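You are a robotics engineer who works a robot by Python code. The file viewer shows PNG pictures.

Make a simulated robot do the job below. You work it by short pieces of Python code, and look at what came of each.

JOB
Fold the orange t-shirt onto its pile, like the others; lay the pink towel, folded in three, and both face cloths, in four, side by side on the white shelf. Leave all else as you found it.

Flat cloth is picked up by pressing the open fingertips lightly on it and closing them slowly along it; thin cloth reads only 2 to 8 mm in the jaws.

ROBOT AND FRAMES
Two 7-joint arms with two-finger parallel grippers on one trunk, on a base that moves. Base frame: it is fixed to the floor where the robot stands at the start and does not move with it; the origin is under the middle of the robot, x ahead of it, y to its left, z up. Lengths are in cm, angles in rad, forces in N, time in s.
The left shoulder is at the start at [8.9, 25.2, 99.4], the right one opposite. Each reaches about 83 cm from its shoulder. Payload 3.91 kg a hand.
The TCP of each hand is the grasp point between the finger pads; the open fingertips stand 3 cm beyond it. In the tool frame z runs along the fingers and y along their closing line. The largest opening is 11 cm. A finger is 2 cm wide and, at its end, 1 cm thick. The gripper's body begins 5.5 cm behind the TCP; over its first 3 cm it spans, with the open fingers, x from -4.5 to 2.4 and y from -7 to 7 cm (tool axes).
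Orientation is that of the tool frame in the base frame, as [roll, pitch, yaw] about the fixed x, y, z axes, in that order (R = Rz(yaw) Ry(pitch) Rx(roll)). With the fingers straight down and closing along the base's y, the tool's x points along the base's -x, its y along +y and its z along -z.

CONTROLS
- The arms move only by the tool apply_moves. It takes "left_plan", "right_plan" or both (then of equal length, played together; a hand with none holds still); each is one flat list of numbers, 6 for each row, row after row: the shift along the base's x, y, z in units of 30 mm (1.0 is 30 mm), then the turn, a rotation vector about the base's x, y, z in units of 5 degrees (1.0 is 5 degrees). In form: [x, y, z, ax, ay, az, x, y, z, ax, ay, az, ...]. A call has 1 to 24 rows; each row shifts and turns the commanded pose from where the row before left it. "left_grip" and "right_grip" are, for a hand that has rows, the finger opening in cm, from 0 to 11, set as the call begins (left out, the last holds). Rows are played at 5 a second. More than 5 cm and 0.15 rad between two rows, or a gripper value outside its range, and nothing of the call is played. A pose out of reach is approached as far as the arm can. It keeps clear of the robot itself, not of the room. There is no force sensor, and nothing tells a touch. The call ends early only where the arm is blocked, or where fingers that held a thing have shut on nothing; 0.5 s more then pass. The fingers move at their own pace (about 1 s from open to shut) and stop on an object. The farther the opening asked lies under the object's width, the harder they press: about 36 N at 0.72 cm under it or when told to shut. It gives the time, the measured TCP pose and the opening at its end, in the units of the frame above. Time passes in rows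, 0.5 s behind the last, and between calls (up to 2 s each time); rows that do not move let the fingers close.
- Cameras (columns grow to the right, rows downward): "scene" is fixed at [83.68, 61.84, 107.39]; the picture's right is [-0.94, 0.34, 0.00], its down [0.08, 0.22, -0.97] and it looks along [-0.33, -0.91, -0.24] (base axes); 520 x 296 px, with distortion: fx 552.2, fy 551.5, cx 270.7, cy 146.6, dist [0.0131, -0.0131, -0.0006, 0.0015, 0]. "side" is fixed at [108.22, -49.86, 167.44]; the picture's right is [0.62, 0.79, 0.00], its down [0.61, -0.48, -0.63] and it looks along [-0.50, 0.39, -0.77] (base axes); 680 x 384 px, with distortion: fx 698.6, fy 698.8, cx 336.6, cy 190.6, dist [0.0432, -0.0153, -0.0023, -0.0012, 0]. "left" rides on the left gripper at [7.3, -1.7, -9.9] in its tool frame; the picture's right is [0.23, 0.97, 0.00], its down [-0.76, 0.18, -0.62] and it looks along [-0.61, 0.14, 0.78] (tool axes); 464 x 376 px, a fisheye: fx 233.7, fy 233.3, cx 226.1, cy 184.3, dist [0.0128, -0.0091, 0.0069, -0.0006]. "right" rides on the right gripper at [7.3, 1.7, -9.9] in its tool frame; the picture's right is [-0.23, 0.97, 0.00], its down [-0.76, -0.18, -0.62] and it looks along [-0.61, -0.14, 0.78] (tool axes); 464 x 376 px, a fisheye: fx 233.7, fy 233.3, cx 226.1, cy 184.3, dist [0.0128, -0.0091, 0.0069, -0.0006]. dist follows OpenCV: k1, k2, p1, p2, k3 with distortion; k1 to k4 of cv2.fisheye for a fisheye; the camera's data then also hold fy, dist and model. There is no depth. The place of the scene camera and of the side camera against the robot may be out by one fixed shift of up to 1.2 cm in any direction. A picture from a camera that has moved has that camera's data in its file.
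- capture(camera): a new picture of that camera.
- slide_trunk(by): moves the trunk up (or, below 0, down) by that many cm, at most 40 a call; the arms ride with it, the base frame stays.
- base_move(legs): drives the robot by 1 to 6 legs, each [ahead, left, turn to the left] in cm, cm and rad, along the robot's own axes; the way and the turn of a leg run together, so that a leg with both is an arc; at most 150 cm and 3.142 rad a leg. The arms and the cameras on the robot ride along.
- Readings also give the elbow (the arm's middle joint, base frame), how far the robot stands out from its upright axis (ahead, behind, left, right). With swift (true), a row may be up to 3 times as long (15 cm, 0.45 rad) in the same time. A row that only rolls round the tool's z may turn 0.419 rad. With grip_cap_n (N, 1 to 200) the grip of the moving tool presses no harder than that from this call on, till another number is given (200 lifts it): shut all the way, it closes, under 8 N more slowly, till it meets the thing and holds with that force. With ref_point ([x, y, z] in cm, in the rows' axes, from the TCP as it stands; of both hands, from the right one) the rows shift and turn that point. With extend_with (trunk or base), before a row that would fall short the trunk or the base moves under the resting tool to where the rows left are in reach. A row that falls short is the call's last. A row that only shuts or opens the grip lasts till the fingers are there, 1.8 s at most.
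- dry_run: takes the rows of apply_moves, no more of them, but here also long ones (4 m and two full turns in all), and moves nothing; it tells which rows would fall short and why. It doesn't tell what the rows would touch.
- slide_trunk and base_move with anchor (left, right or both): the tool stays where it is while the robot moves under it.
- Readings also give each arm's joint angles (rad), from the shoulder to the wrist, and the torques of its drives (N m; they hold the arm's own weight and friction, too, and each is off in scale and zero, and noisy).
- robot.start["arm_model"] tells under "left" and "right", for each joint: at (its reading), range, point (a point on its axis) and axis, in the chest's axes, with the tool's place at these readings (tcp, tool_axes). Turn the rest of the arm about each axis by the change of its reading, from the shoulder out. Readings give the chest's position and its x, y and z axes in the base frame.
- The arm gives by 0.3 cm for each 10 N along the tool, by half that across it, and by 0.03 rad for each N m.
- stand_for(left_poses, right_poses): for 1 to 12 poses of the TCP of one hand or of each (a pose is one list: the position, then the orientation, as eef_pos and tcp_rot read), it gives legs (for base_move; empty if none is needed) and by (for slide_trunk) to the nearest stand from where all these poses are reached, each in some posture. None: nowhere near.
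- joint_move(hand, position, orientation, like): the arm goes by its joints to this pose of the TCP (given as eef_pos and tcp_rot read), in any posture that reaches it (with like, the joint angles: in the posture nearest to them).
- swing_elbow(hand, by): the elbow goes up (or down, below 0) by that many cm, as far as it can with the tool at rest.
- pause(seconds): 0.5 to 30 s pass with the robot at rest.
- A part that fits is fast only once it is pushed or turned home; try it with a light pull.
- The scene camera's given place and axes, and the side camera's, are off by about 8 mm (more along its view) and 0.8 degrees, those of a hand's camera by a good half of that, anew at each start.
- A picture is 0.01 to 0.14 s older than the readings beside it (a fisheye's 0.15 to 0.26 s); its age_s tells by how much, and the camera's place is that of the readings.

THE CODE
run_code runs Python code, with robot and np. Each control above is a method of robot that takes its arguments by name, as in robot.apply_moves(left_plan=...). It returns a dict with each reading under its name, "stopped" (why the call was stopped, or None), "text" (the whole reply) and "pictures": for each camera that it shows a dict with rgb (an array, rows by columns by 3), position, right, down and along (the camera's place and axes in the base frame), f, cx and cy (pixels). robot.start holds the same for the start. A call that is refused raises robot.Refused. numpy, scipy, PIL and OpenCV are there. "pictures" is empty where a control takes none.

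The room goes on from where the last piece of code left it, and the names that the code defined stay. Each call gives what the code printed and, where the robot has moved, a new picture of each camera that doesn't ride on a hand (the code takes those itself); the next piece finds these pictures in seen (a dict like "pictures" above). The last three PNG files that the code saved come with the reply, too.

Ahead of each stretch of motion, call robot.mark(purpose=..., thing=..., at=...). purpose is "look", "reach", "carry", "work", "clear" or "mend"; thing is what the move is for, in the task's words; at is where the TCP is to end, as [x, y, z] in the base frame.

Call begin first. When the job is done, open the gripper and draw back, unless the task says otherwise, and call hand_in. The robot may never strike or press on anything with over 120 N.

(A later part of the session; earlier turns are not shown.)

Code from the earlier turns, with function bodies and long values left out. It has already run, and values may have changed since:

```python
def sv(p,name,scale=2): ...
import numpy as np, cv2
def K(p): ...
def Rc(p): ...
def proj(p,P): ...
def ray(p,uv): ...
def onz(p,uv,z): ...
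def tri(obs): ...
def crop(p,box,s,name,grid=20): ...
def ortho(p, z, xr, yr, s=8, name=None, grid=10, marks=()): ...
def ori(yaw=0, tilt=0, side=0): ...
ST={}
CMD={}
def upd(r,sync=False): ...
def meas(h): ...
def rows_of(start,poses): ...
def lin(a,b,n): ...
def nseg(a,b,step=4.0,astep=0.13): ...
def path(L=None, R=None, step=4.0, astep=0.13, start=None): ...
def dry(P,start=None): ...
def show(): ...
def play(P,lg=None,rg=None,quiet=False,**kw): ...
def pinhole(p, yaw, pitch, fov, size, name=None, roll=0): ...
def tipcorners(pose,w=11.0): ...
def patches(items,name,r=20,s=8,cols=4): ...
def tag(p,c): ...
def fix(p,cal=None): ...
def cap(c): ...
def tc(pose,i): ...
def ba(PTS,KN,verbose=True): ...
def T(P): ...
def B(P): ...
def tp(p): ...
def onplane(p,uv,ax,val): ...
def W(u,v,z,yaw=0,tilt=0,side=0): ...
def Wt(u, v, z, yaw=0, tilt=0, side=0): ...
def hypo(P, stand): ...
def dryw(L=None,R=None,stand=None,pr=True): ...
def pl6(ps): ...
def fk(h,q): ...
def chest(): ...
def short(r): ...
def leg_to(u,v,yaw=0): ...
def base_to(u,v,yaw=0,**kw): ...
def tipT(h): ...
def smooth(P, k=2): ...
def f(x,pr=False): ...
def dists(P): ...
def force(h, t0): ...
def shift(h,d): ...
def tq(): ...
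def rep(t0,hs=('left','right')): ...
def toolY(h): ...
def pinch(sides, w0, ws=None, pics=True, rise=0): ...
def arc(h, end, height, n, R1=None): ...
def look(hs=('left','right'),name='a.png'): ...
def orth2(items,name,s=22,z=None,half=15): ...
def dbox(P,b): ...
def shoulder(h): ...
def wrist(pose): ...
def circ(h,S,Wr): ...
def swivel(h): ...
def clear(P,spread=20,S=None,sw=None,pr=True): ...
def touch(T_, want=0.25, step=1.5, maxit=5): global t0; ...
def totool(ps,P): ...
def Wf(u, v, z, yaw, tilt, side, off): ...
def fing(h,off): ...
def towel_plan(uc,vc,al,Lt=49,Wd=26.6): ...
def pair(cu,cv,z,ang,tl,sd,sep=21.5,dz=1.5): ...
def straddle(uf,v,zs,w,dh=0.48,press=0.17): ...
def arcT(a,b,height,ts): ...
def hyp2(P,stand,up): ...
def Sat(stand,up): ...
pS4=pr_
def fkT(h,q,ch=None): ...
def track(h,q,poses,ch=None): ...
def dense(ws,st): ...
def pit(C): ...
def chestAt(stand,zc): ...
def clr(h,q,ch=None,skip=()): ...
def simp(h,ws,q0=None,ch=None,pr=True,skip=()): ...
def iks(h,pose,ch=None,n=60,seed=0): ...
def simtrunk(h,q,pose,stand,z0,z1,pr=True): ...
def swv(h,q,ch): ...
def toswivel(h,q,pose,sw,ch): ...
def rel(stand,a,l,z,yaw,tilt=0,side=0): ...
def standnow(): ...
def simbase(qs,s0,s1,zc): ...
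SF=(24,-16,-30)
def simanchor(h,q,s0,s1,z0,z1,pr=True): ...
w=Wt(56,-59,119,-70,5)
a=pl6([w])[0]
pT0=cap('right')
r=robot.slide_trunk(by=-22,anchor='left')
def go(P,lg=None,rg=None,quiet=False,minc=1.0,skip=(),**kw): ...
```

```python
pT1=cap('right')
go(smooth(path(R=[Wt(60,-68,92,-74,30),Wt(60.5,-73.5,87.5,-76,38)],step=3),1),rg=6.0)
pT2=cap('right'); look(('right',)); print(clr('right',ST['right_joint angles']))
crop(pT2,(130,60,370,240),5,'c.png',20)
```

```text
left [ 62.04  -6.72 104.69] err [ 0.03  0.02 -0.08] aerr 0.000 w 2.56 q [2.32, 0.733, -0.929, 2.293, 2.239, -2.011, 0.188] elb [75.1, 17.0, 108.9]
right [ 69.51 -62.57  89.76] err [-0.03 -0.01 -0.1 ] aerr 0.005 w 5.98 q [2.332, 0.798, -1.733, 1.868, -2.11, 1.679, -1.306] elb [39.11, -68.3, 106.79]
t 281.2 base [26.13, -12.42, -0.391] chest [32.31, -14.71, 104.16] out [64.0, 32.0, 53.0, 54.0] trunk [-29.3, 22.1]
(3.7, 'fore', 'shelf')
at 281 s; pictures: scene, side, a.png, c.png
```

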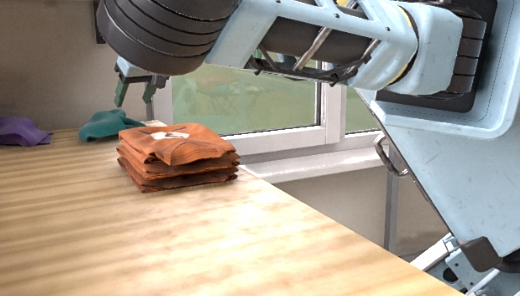

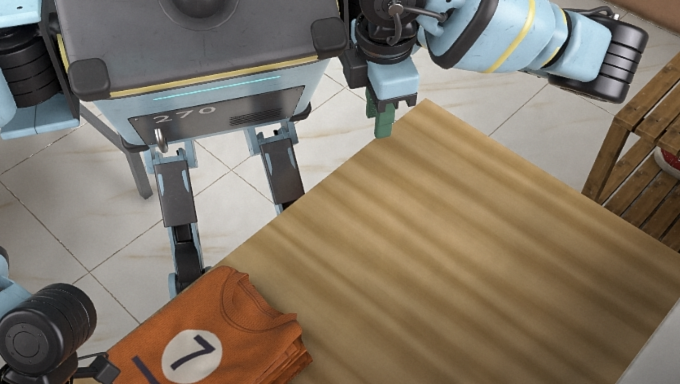

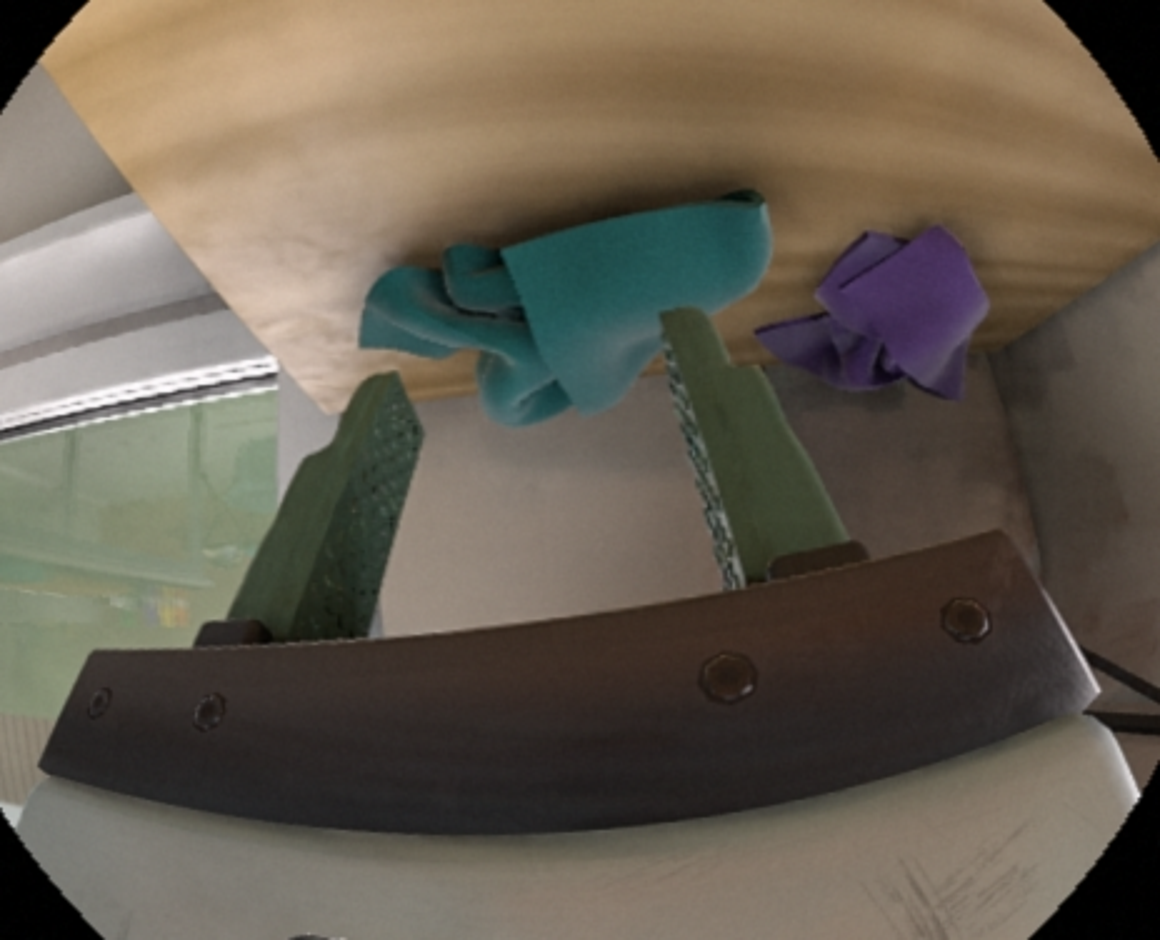

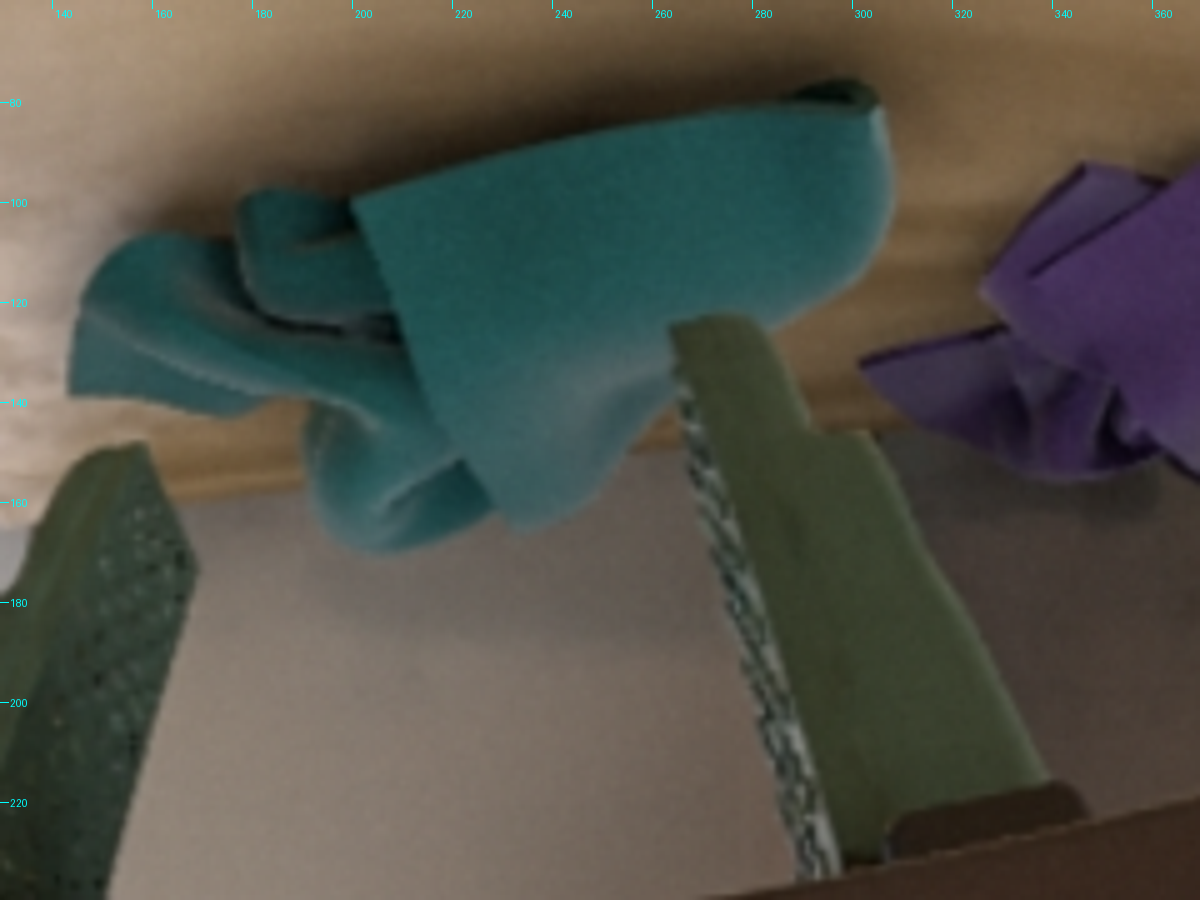

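```python
crop(pT1,(180,175,300,250),9,'d.png',10)
Q0,Q1,Q2,Q4=tp(pT0),tp(pT1),tp(pT2),tp(pS4)
print('corner',tri([(Q0,(227,127)),(Q1,(231.5,191.5)),(Q2,(200.3,99.7)),(Q4,(182.5,44.5))]))
print('corner2',tri([(Q0,(194.7,149.5)),(Q1,(188,214.5)),(Q2,(143.5,138.3))]))
print('front-right',tri([(Q2,(305,81)),(Q4,(223,25))]))
print('purple a',tri([(Q2,(346.5,92)),(Q4,(259,30.5)),(Q0,(291,136))]))
print('purple b',tri([(Q2,(375,90)),(Q4,(277,22.5)),(Q0,(306,133.5))]))
sc=cap('scene'); crop(sc,(0,85,170,160),8,'e.png',10)
```

```text
corner (array([ 60.13, -79.92,  79.24]), array([0.34, 0.19, 0.19, 0.11]))
corner2 (array([ 52.42, -88.01,  78.42]), array([0.35, 0.26, 0.22]))
front-right (array([ 70.13, -77.75,  79.27]), array([0.28, 0.28]))
purple a (array([ 77.56, -81.11,  77.91]), array([0.37, 0.35, 0.32]))
purple b (array([ 81.67, -79.83,  77.98]), array([0.21, 0.36, 0.49]))
at 281 s; pictures: d.png, e.png
```

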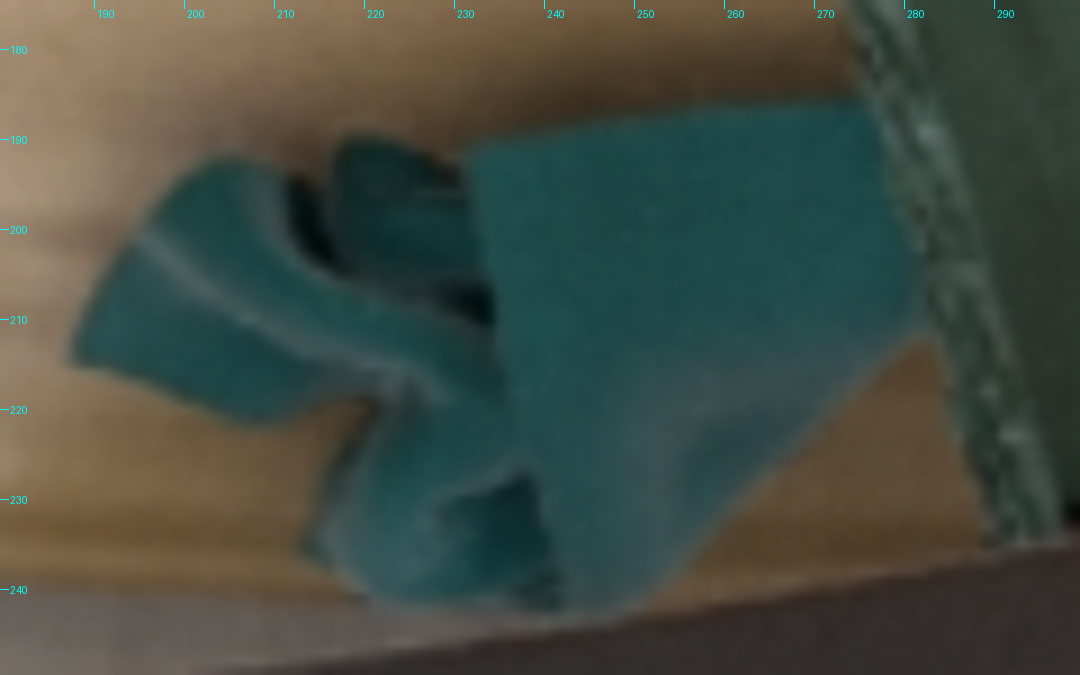

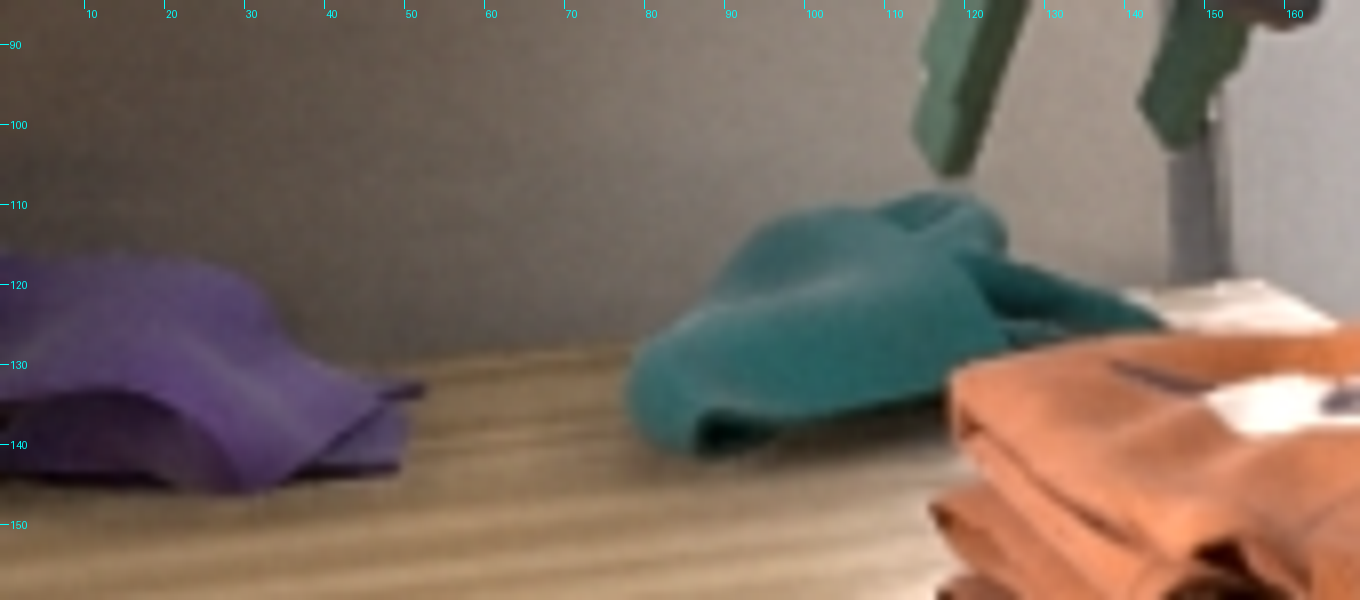

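```python
orth2([(pT2,(62,-85),[(60.1,-79.9)]),(pT1,(62,-85),[(60.1,-79.9)])],'b.png',s=28,z=79.25,half=13)
print('lobe',tri([(Q0,(218,128)),(Q1,(218,190)),(Q2,(180,97.5))]))
print('E2 pt',tri([(Q0,(231,143)),(Q1,(234.5,211)),(Q2,(210,128))]))
crop(pT2,(160,75,260,150),11,'c.png',10)
print(Q2['position'])
```

```text
lobe (array([ 58.  , -81.12,  77.83]), array([0.28, 0.23, 0.31]))
E2 pt (array([ 61.18, -83.43,  80.67]), array([0.14, 0.19, 0.14]))
[ 59.677667   -61.13982579  92.53886168]
at 281 s; pictures: b.png, c.png
```

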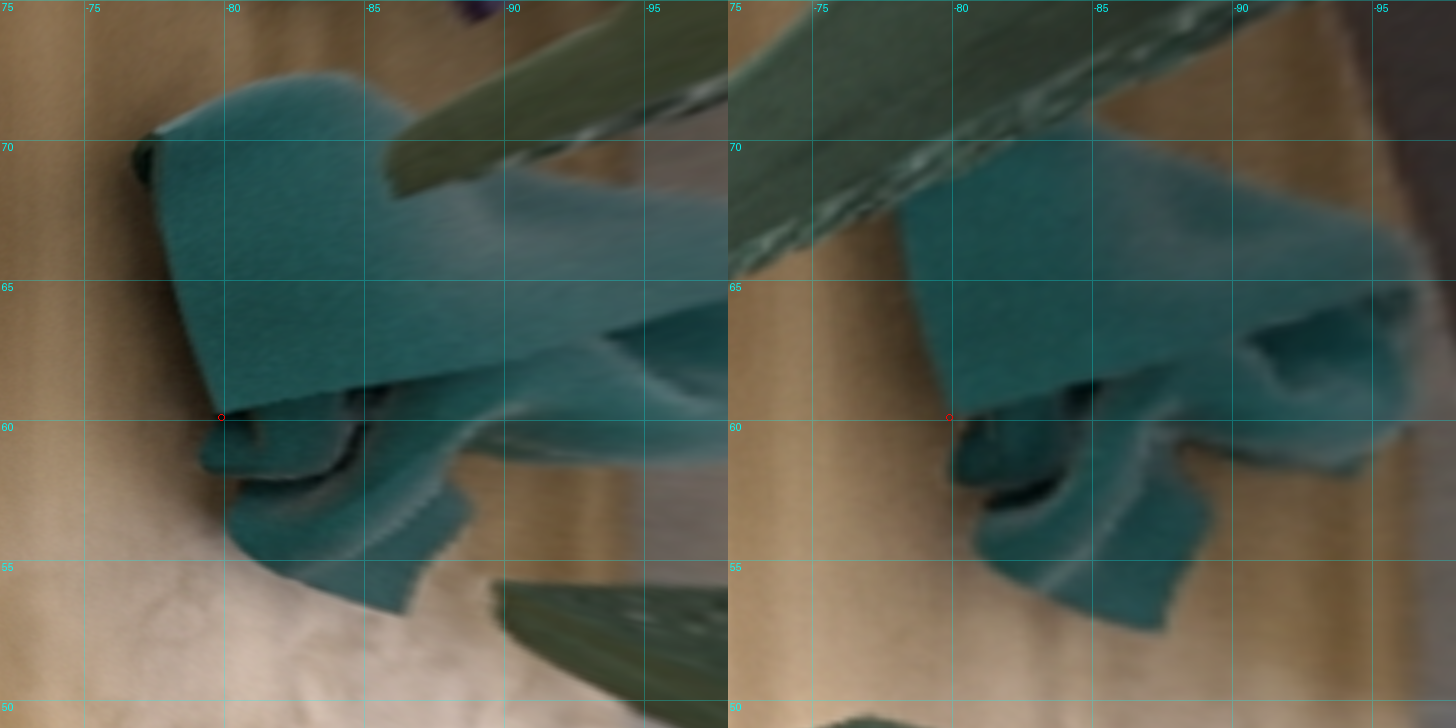

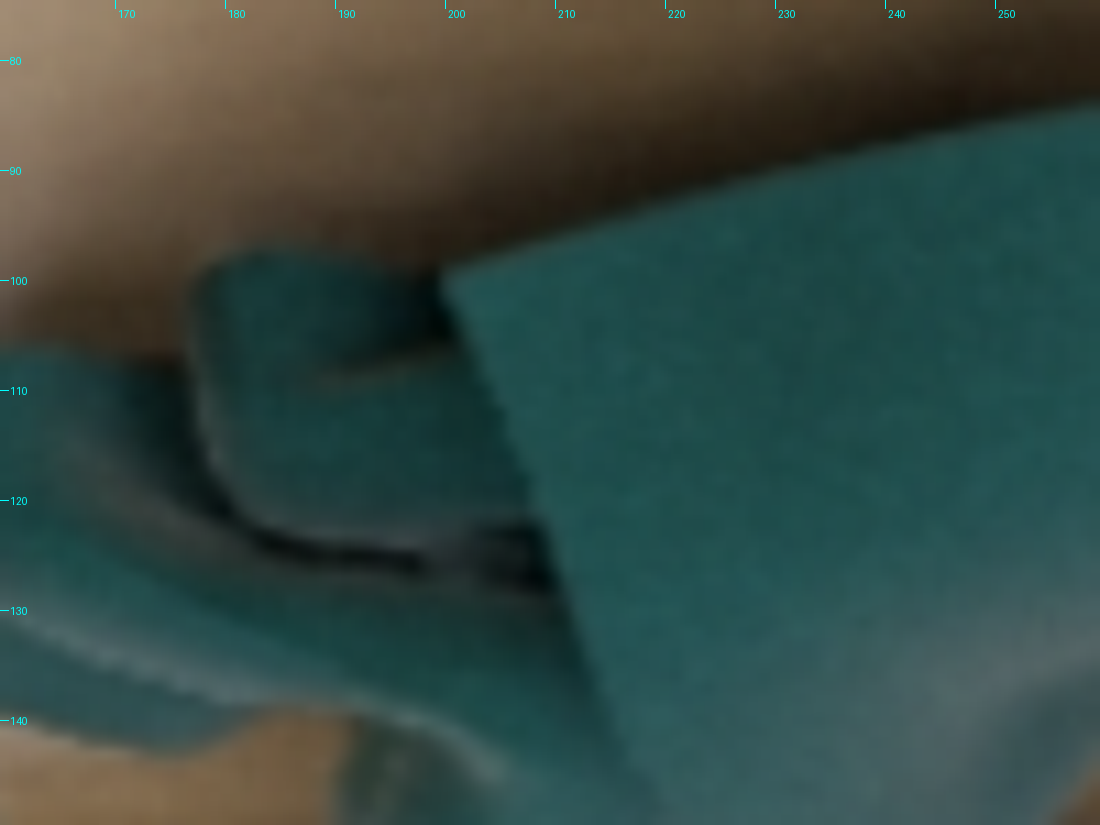

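```python
ws=[Wt(58,-79,85,-88,40),Wt(55.2,-85.5,83,-105,32)]
simp('right',ws+[Wt(54.6,-86.8,78.4,-108,25)],skip=('table',))
go(smooth(path(R=ws,step=2.5),1),rg=3.4)
pT3=cap('right'); look(('right',))
orth2([(pT3,(56,-87),[(52.4,-88)])],'b.png',s=45,z=78.15,half=9)
```

```text
[ 58. -79.  85.] [ 2.29  0.83 -1.77  1.76 -2.16  1.7  -1.22] elb [ 28. -74. 105.] (2.3, 'fore', 'shelf') err 0.0 lim j6 0.31
   [ 55. -86.  83.] [ 2.25  0.85 -1.73  1.48 -2.03  1.67 -1.22] elb [ 27. -74. 104.] (0.3, 'fore', 'shelf') err 0.0 lim j6 0.34
   [ 55. -87.  78.] [ 2.16  0.87 -1.71  1.37 -1.96  1.56 -1.26] elb [ 27. -74. 103.] (0.9, 'fore', 'brN3') err 0.0 lim j6 0.45
NOT PLAYED ok (0.3, 'fore', 'shelf')
Traceback (most recent call last):
  File "code132", line 3, in <module>
    go(smooth(path(R=ws,step=2.5),1),rg=3.4)
    ~~^^^^^^^^^^^^^^^^^^^^^^^^^^^^^^^^^^^^^^
  File "code127", line 10, in go
    if s!='ok' or c[0]<minc: print('NOT PLAYED',s,c); raise RuntimeError('plan')
                                                      ^^^^^^^^^^^^^^^^^^^^^^^^^^
RuntimeError: plan
at 281 s; pictures: scene, side
```

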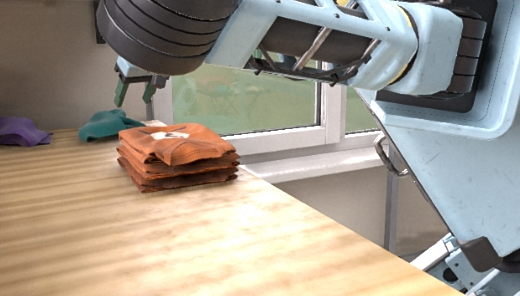

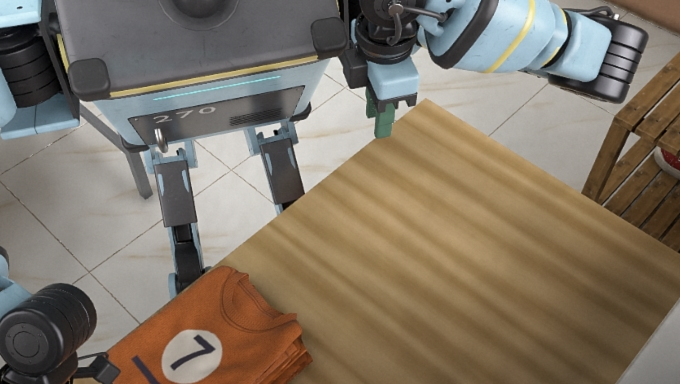

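```python
ws=[Wt(58,-79,85,-88,45),Wt(55.2,-85.0,82.5,-105,43)]
simp('right',ws+[Wt(54.6,-86.8,78.9,-108,34)],skip=('table',))
go(smooth(path(R=ws,step=2.5),1),rg=3.4,minc=2)
pT3=cap('right'); look(('right',))
orth2([(pT3,(56,-87),[(52.4,-88)])],'b.png',s=45,z=78.15,half=9)
```

```text
[ 58. -79.  85.] [ 2.29  0.82 -1.81  1.79 -2.24  1.73 -1.17] elb [ 29. -73. 105.] (2.6, 'hand', 'pile') err 0.0 lim j6 0.28
   [ 55. -85.  82.] [ 2.23  0.81 -1.8   1.55 -2.19  1.73 -1.11] elb [ 29. -73. 104.] (2.9, 'fore', 'shelf') err 0.0 lim j6 0.27
   [ 55. -87.  79.] [ 2.17  0.84 -1.76  1.43 -2.09  1.62 -1.17] elb [ 28. -74. 103.] (3.5, 'fore', 'shelf') err 0.0 lim j6 0.39
left [ 62.03  -6.72 104.68] err [ 0.02  0.02 -0.09] aerr 0.000 w 2.56 q [2.32, 0.735, -0.929, 2.293, 2.239, -2.009, 0.188] elb [75.1, 17.09, 108.9]
right [ 66.86 -74.39  84.55] err [ 0.01 -0.02 -0.14] aerr 0.005 w 3.36 q [2.217, 0.813, -1.785, 1.55, -2.203, 1.738, -1.108] elb [38.79, -68.69, 103.69]
t 282.8 base [26.13, -12.42, -0.391] chest [32.3, -14.72, 104.16] out [66.0, 32.0, 53.0, 55.0] trunk [-29.3, 22.1]
at 283 s; pictures: scene, side, a.png, b.png
```

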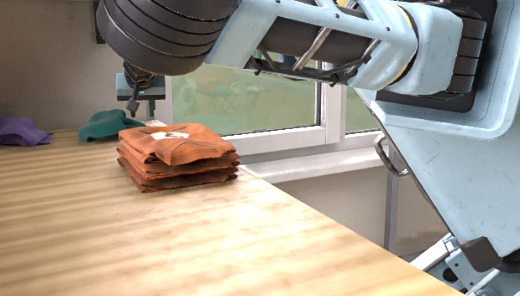

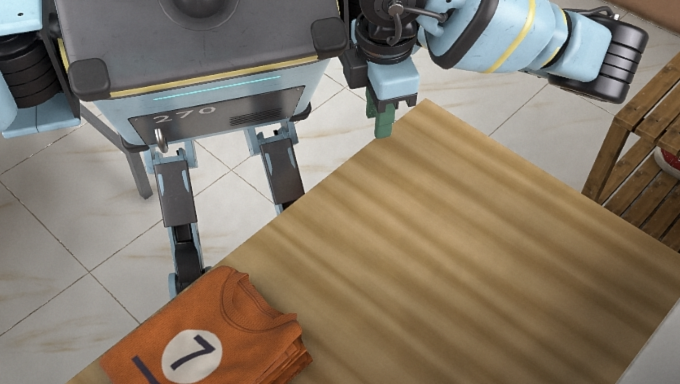

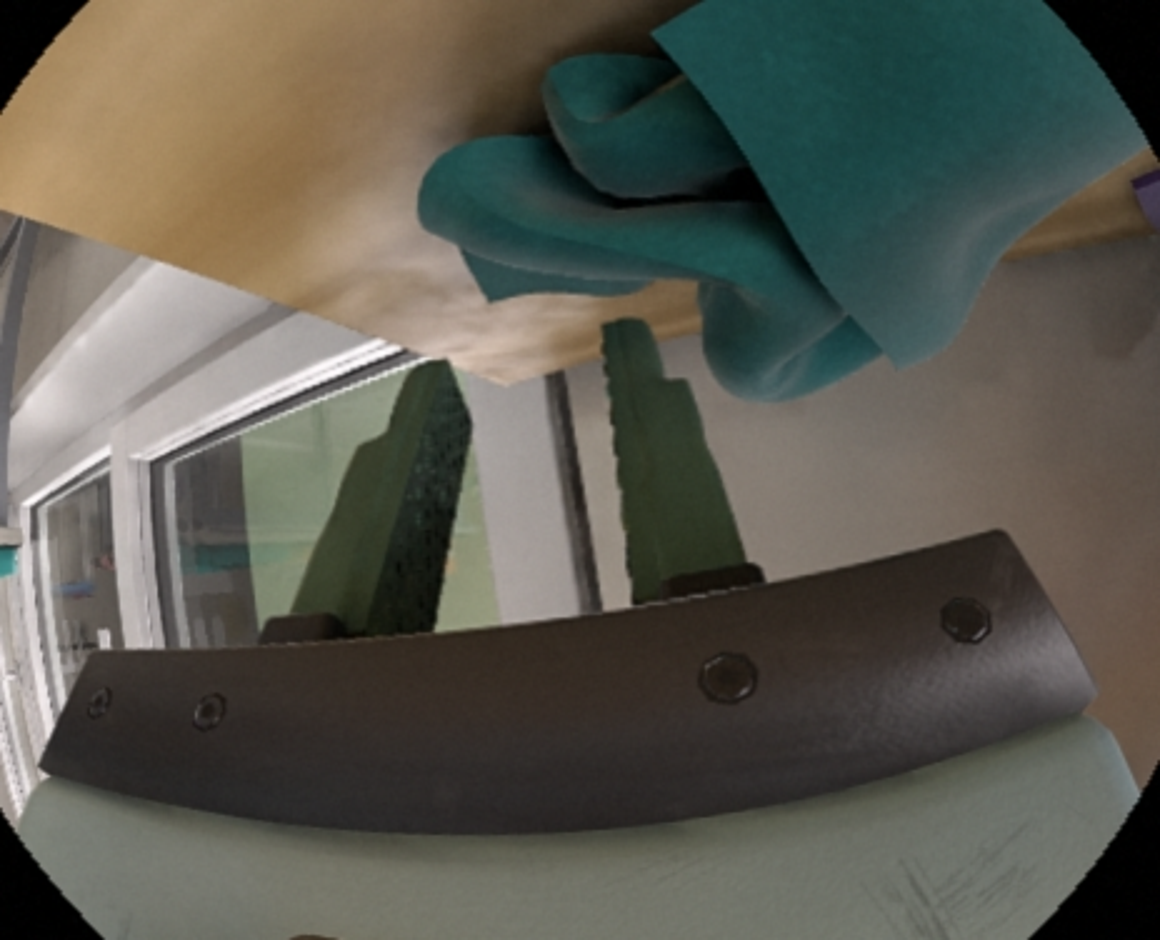

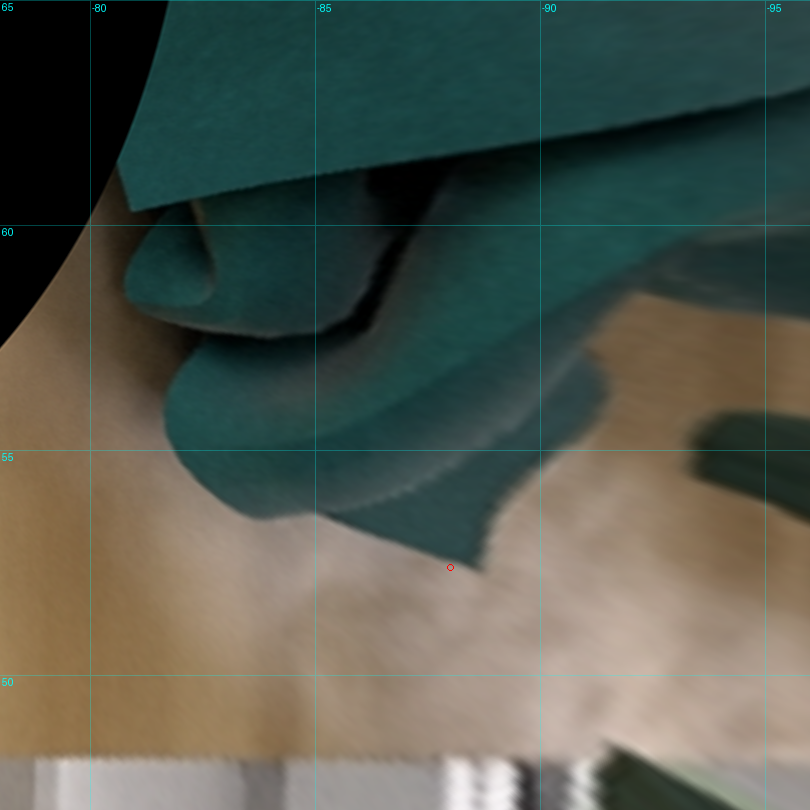

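```python
G=Wt(54.8,-88.1,78.5,-110,34)
go(path(R=[Wt(54.8,-88.1,81,-110,39)],step=2),quiet=True,minc=2)
print(simp('right',[G],pr=False,skip=('table',))[1])
touch({'right':G},want=0.28)
p1=cap('right')
pinch({'right':0},3.4,[2.6,1.8,1.25,0])
look(('right',))
```

```text
(3.9, 'fore', 'brN3')
  right tip [ 54.8  -88.13  78.81] dz 0.30 F [-2.4 -0.5  9.8] w 3.36;
  right tip [ 54.89 -88.08  78.82] dz 0.31 F [-0.2 -0.5  8.9] w 2.4;
  right tip [ 54.94 -88.05  78.83] dz 0.32 F [-2.2  1.  10.8] w 1.63;
  right tip [ 54.94 -88.07  78.83] dz 0.32 F [ 0.2 -0.2  9.6] w 1.25;
  right tip [ 54.9  -88.05  78.85] dz 0.34 F [-0.5 -0.3 11.3] w 0.51;
at 292 s; pictures: scene, side, p.png, a.png
```

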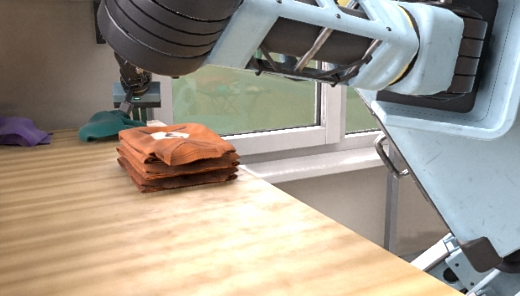

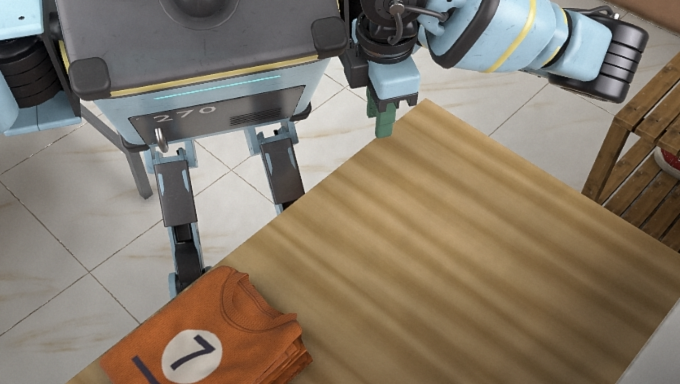

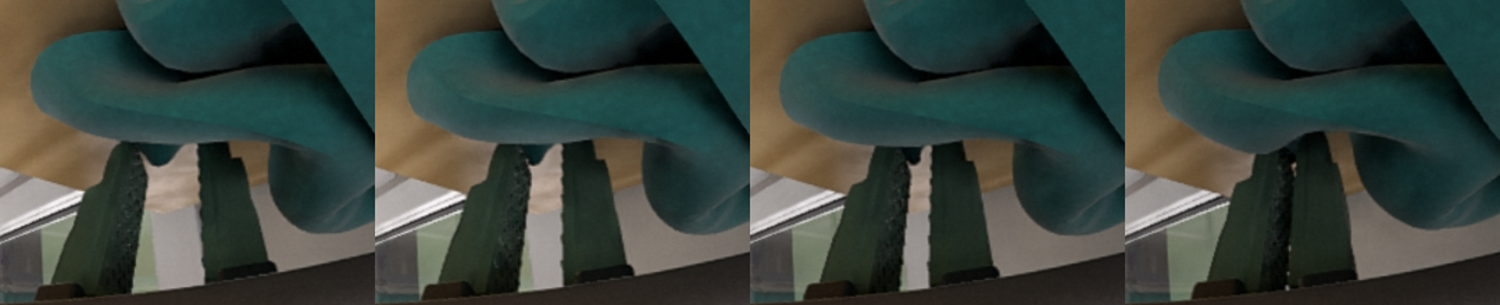

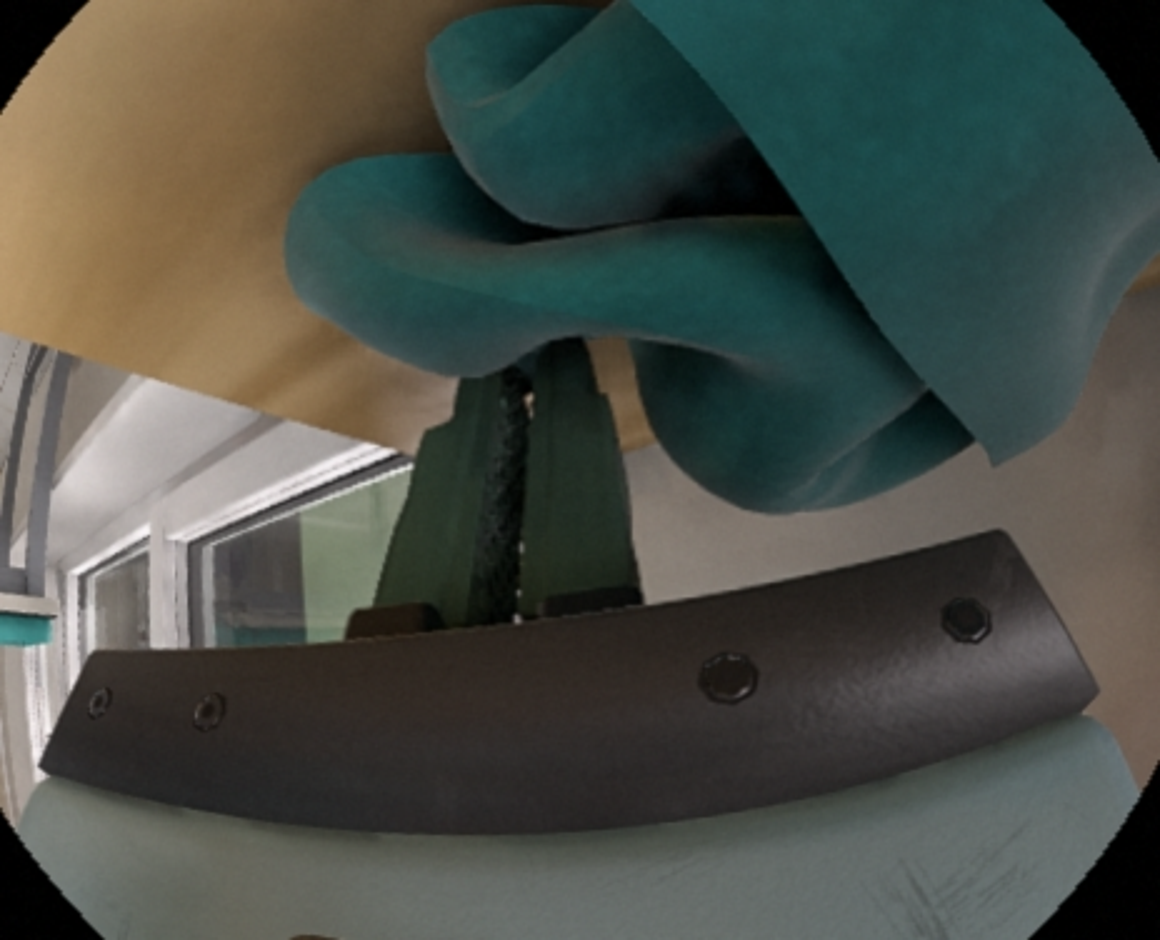

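```python
robot.mark(purpose='carry',thing='teal face cloth',at=[float(x) for x in B([68,-18,118])])
ws=[Wt(55.2,-87,81.5,-108,41),Wt(57.5,-80,86,-95,47),Wt(63,-72,92,-78,44),Wt(71,-67,104,-62,40)]
o,wr,er=simp('right',ws,skip=('table',))
sn=standnow(); q,ps=simtrunk('right',o[-1],ws[-1],sn,104.16,114.2)
SW=(28.1,-10.5,0)
print(simbase({'right':q},sn,SW,114.2),T(fkT('right',q,chestAt(SW,114.2))[0]))
go(smooth(path(R=ws,step=[1.5,2.5,3,3.5]),1),minc=2,skip=('table',))
look(('right',))
```

```text
[ 55. -87.  82.] [ 2.19  0.8  -1.77  1.44 -2.18  1.7  -1.14] elb [ 29. -73. 103.] (3.6, 'fore', 'shelf') err 0.0 lim j6 0.31
   [ 58. -80.  86.] [ 2.28  0.78 -1.78  1.73 -2.24  1.81 -1.12] elb [ 30. -73. 105.] (2.5, 'fore', 'shelf') err 0.0 lim j6 0.20
   [ 63. -72.  92.] [ 2.37  0.68 -1.7   1.81 -2.14  1.8  -1.27] elb [ 33. -71. 108.] (2.9, 'fore', 'shelf') err 0.0 lim j6 0.21
   [ 71. -67. 104.] [ 2.53  0.48 -1.56  1.5  -1.97  1.74 -1.67] elb [ 37. -67. 114.] (1.9, 'hand', 'towel') err 0.0 lim j6 0.26
  trunk 114.2 [ 2.39  0.42 -1.62  1.38 -1.96  1.67 -1.71] elb [ 36. -65. 125.] (2.5, 'hand', 'towel')
(8.4, 'hand', 'towel') [ 92.7389112  -29.69053439 116.33813078]
NOT PLAYED ok (1.9, 'hand', 'towel')
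Traceback (most recent call last):
  File "code135", line 7, in <module>
    go(smooth(path(R=ws,step=[1.5,2.5,3,3.5]),1),minc=2,skip=('table',))
    ~~^^^^^^^^^^^^^^^^^^^^^^^^^^^^^^^^^^^^^^^^^^^^^^^^^^^^^^^^^^^^^^^^^^
  File "code127", line 10, in go
    if s!='ok' or c[0]<minc: print('NOT PLAYED',s,c); raise RuntimeError('plan')
                                                      ^^^^^^^^^^^^^^^^^^^^^^^^^^
RuntimeError: plan
at 292 s; pictures: scene, side
```

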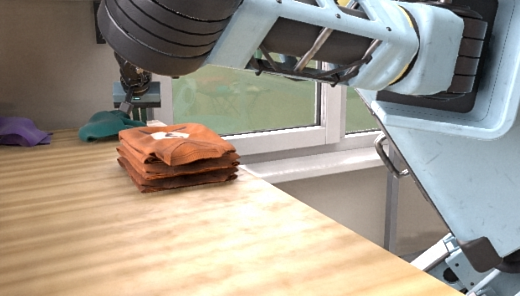

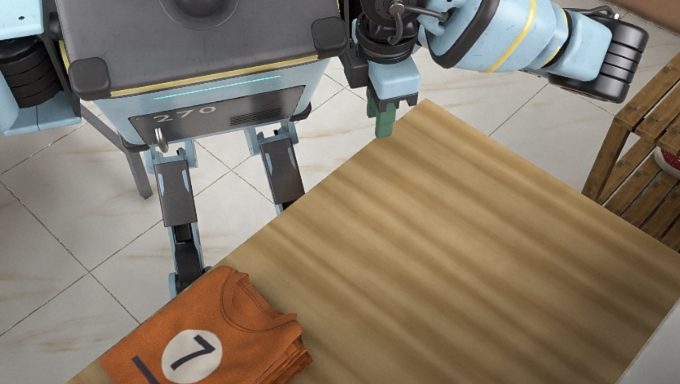

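```python
ws=[Wt(55.2,-87,81.5,-108,41),Wt(57.5,-80,85.5,-95,47),Wt(66,-72,92,-80,46),Wt(77,-65.5,104,-68,42)]
o,wr,er=simp('right',ws,skip=('table',))
q,ps=simtrunk('right',o[-1],ws[-1],sn,104.16,114.2)
print(simbase({'right':q},sn,SW,114.2),T(fkT('right',q,chestAt(SW,114.2))[0]))
go(smooth(path(R=ws,step=[1.5,2.5,3,3.5]),1),minc=2,skip=('table',))
look(('right',))
```

```text
[ 55. -87.  82.] [ 2.19  0.8  -1.77  1.44 -2.18  1.7  -1.14] elb [ 29. -73. 103.] (3.6, 'fore', 'shelf') err 0.0 lim j6 0.31
   [ 58. -80.  86.] [ 2.27  0.78 -1.79  1.72 -2.25  1.81 -1.12] elb [ 30. -73. 105.] (2.8, 'fore', 'shelf') err 0.0 lim j6 0.20
   [ 66. -72.  92.] [ 2.36  0.58 -1.71  1.68 -2.17  1.8  -1.27] elb [ 35. -70. 108.] (2.9, 'fore', 'shelf') err 0.0 lim j6 0.21
   [ 77. -66. 104.] [ 2.5   0.24 -1.59  1.17 -2.03  1.73 -1.66] elb [ 43. -62. 114.] (3.8, 'fore', 'shelf') err 0.0 lim j6 0.27
  trunk 114.2 [ 2.35  0.17 -1.63  1.   -2.02  1.66 -1.73] elb [ 42. -59. 124.] (4.9, 'hand', 'towel')
(5.9, 'hand', 'back') [ 97.20036952 -25.13976456 116.26942863]
left [ 62.09  -6.73 104.69] err [ 0.08  0.01 -0.08] aerr 0.000 w 2.56 q [2.313, 0.737, -0.932, 2.297, 2.232, -2.009, 0.185] elb [75.1, 17.09, 108.89]
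right [ 84.42 -52.2  106.15] err [-0.02  0.09 -0.08] aerr 0.005 w 0.48 q [2.498, 0.239, -1.59, 1.182, -2.035, 1.73, -1.649] elb [51.1, -55.09, 114.09]
t 295.6 base [26.13, -12.42, -0.391] chest [32.28, -14.7, 104.38] out [72.0, 32.0, 53.0, 37.0] trunk [-29.3, 22.1]
at 296 s; pictures: scene, side, a.png
```

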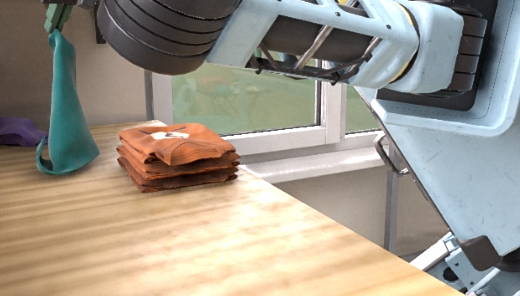

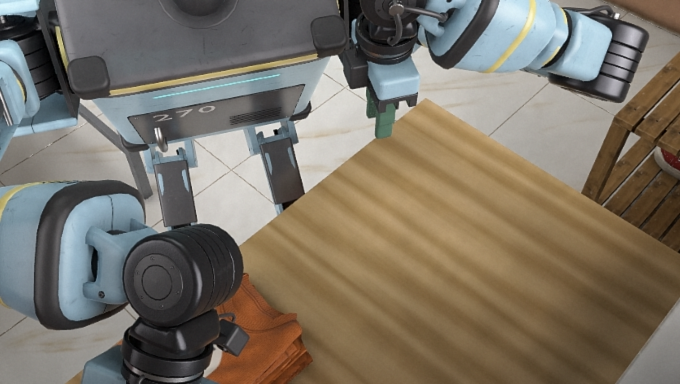

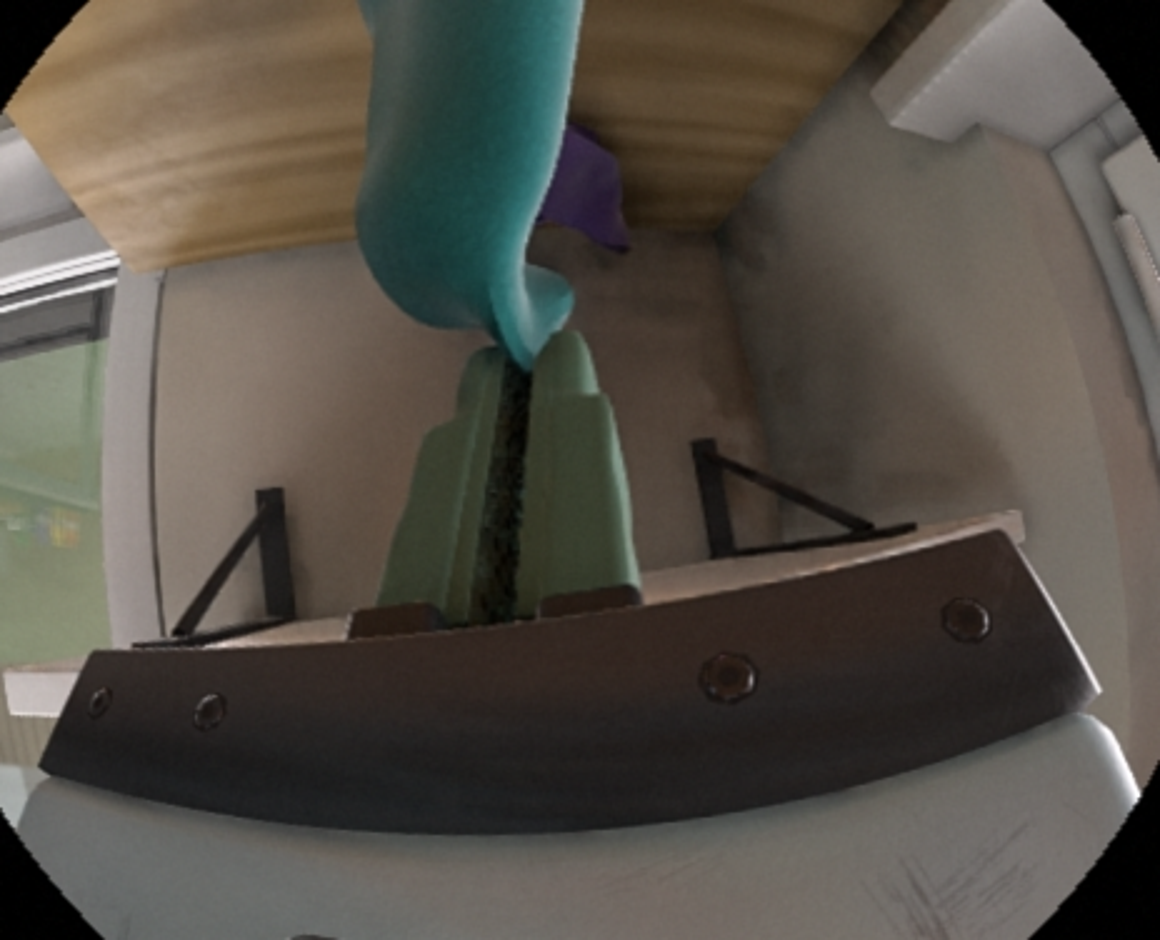

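```python
r=robot.slide_trunk(by=12); upd(r,True); print(r['stopped']); show()
s1=cap('scene')
SW=(23.5,-11.5,0); zc=ST['chest position'][2]
print(simbase({'right':ST['right_joint angles'],'left':ST['left_joint angles']},standnow(),SW,zc),T(fkT('right',ST['right_joint angles'],chestAt(SW,zc))[0]))
base_to(*SW)
print(tipT('right'),tipT('left'))
crop(s1,(0,0,260,200),4,'c.png',20)
```

```text
None
left [ 62.07  -6.73 116.59] err [0. 0. 0.] aerr 0.000 w 2.56 q [2.199, 0.747, -0.995, 2.232, 2.192, -2.007, 0.101] elb [72.91, 18.2, 121.09]
right [ 84.48 -52.28 117.98] err [0. 0. 0.] aerr 0.000 w 0.48 q [2.398, 0.178, -1.696, 1.038, -1.951, 1.637, -1.703] elb [49.81, -52.51, 126.81]
t 299.7 base [26.14, -12.42, -0.391] chest [30.24, -13.86, 115.68] out [72.0, 29.0, 54.0, 35.0] trunk [-41.3, 10.1]
(12.2, 'hand', 'back') [ 91.25086775 -26.20823528 120.97487988]
[-1.809047936274809, 4.196008214251966, 0.5320226035611418] None
left [ 53.1   14.93 116.67] err [0. 0. 0.] aerr 0.000 w 2.56 q [2.199, 0.747, -0.993, 2.231, 2.19, -2.007, 0.099] elb [49.81, 42.0, 121.11]
right [ 95.48 -13.   118.06] err [0. 0. 0.] aerr 0.000 w 0.48 q [2.4, 0.178, -1.696, 1.037, -1.951, 1.639, -1.705] elb [65.61, -30.6, 126.82]
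t 301.8 base [25.24, -7.86, 0.146] chest [29.24, -7.32, 115.7] out [72.0, 29.0, 54.0, 35.0] trunk [-41.1, 10.4]
stand [ 23.88 -11.33   0.  ] 0.28518380891001804
[ 94.2954545  -27.50847282 115.82651345] [ 54.56163709   7.32480695 113.67201431]
at 302 s; pictures: scene, side, c.png
```

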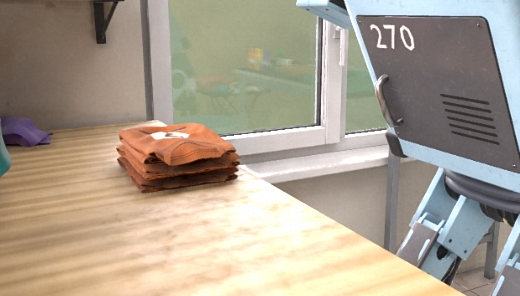

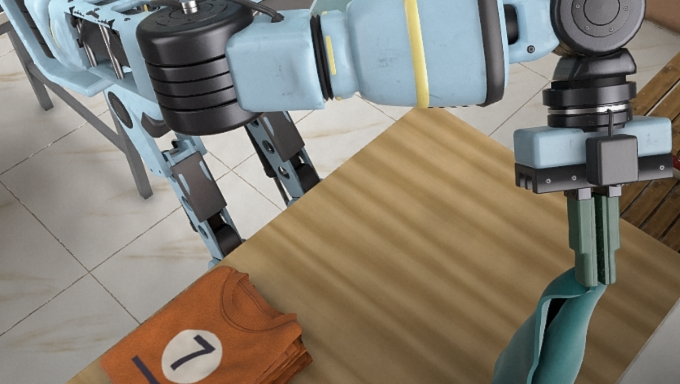

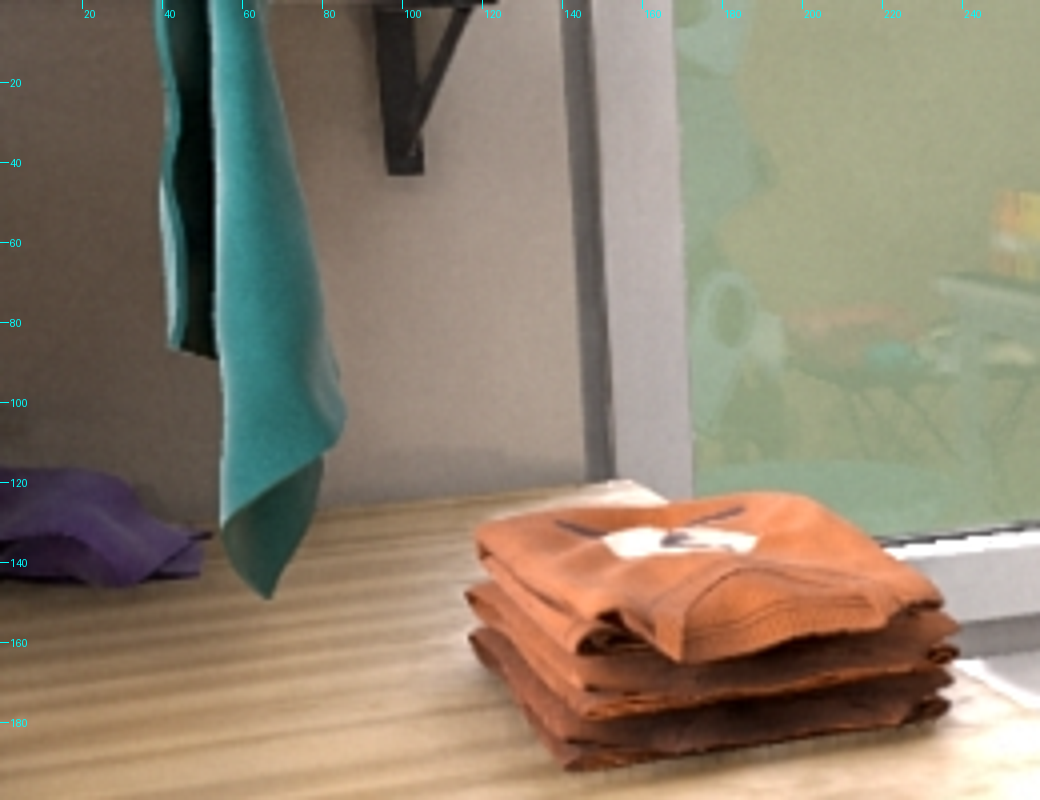

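```python
R=[Wt(84,-25,116.5,-60,25),Wt(72,-22,117,-90,0)]
L=[Wt(60,8,102,-100,25),Wt(66,4,90,-90,55)]
simp('right',R); simp('left',L)
go(smooth(path(L=L,R=R,step=3.0)),lg=5.0)
robot.pause(seconds=1.5)
pl=cap('left'); sc=cap('scene'); ps=cap('side'); look(('left',))
crop(sc,(60,0,280,270),4,'c.png',20); crop(ps,(300,60,520,360),3,'d.png',20)
```

```text
[ 84. -25. 116.] [ 2.42  0.18 -1.55  1.11 -1.68  1.98 -1.27] elb [ 60. -40. 128.] (11.1, 'hand', 'back') err 0.0 lim j6 0.02
   [ 72. -22. 117.] [ 2.4   0.41 -1.37  1.5  -1.22  1.93 -0.38] elb [ 59. -47. 127.] (17.9, 'hand', 'back') err 0.0 lim j6 0.08
   [ 60.   8. 102.] [ 1.66  1.07 -0.9   2.26  1.91 -1.58 -0.55] elb [ 47.  42. 110.] (31.0, 'hand', 'table') err 0.0 lim j4 0.25
   [66.  4. 90.] [ 1.16  1.09 -0.92  2.02  1.95 -0.96 -1.01] elb [ 43.  42. 103.] (12.0, 'hand', 'table') err 0.0 lim j4 0.49
left [64.39 15.82 91.67] err [-0.05  0.15 -0.05] aerr 0.003 w 5.06 q [1.286, 1.129, -1.08, 2.023, 2.018, -0.894, -1.049] elb [36.6, 48.5, 104.81]
right [ 74.28 -11.54 120.03] err [-0.1   0.12  0.03] aerr 0.007 w 0.45 q [2.58, 0.421, -1.63, 1.499, -1.063, 1.777, -0.454] elb [62.61, -39.01, 131.5]
t 306.7 base [25.23, -7.84, 0.146] chest [29.18, -7.24, 115.68] out [54.0, 29.0, 62.0, 43.0] trunk [-41.1, 10.4]
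at 308 s; pictures: scene, side, a.png, c.png, d.png
```

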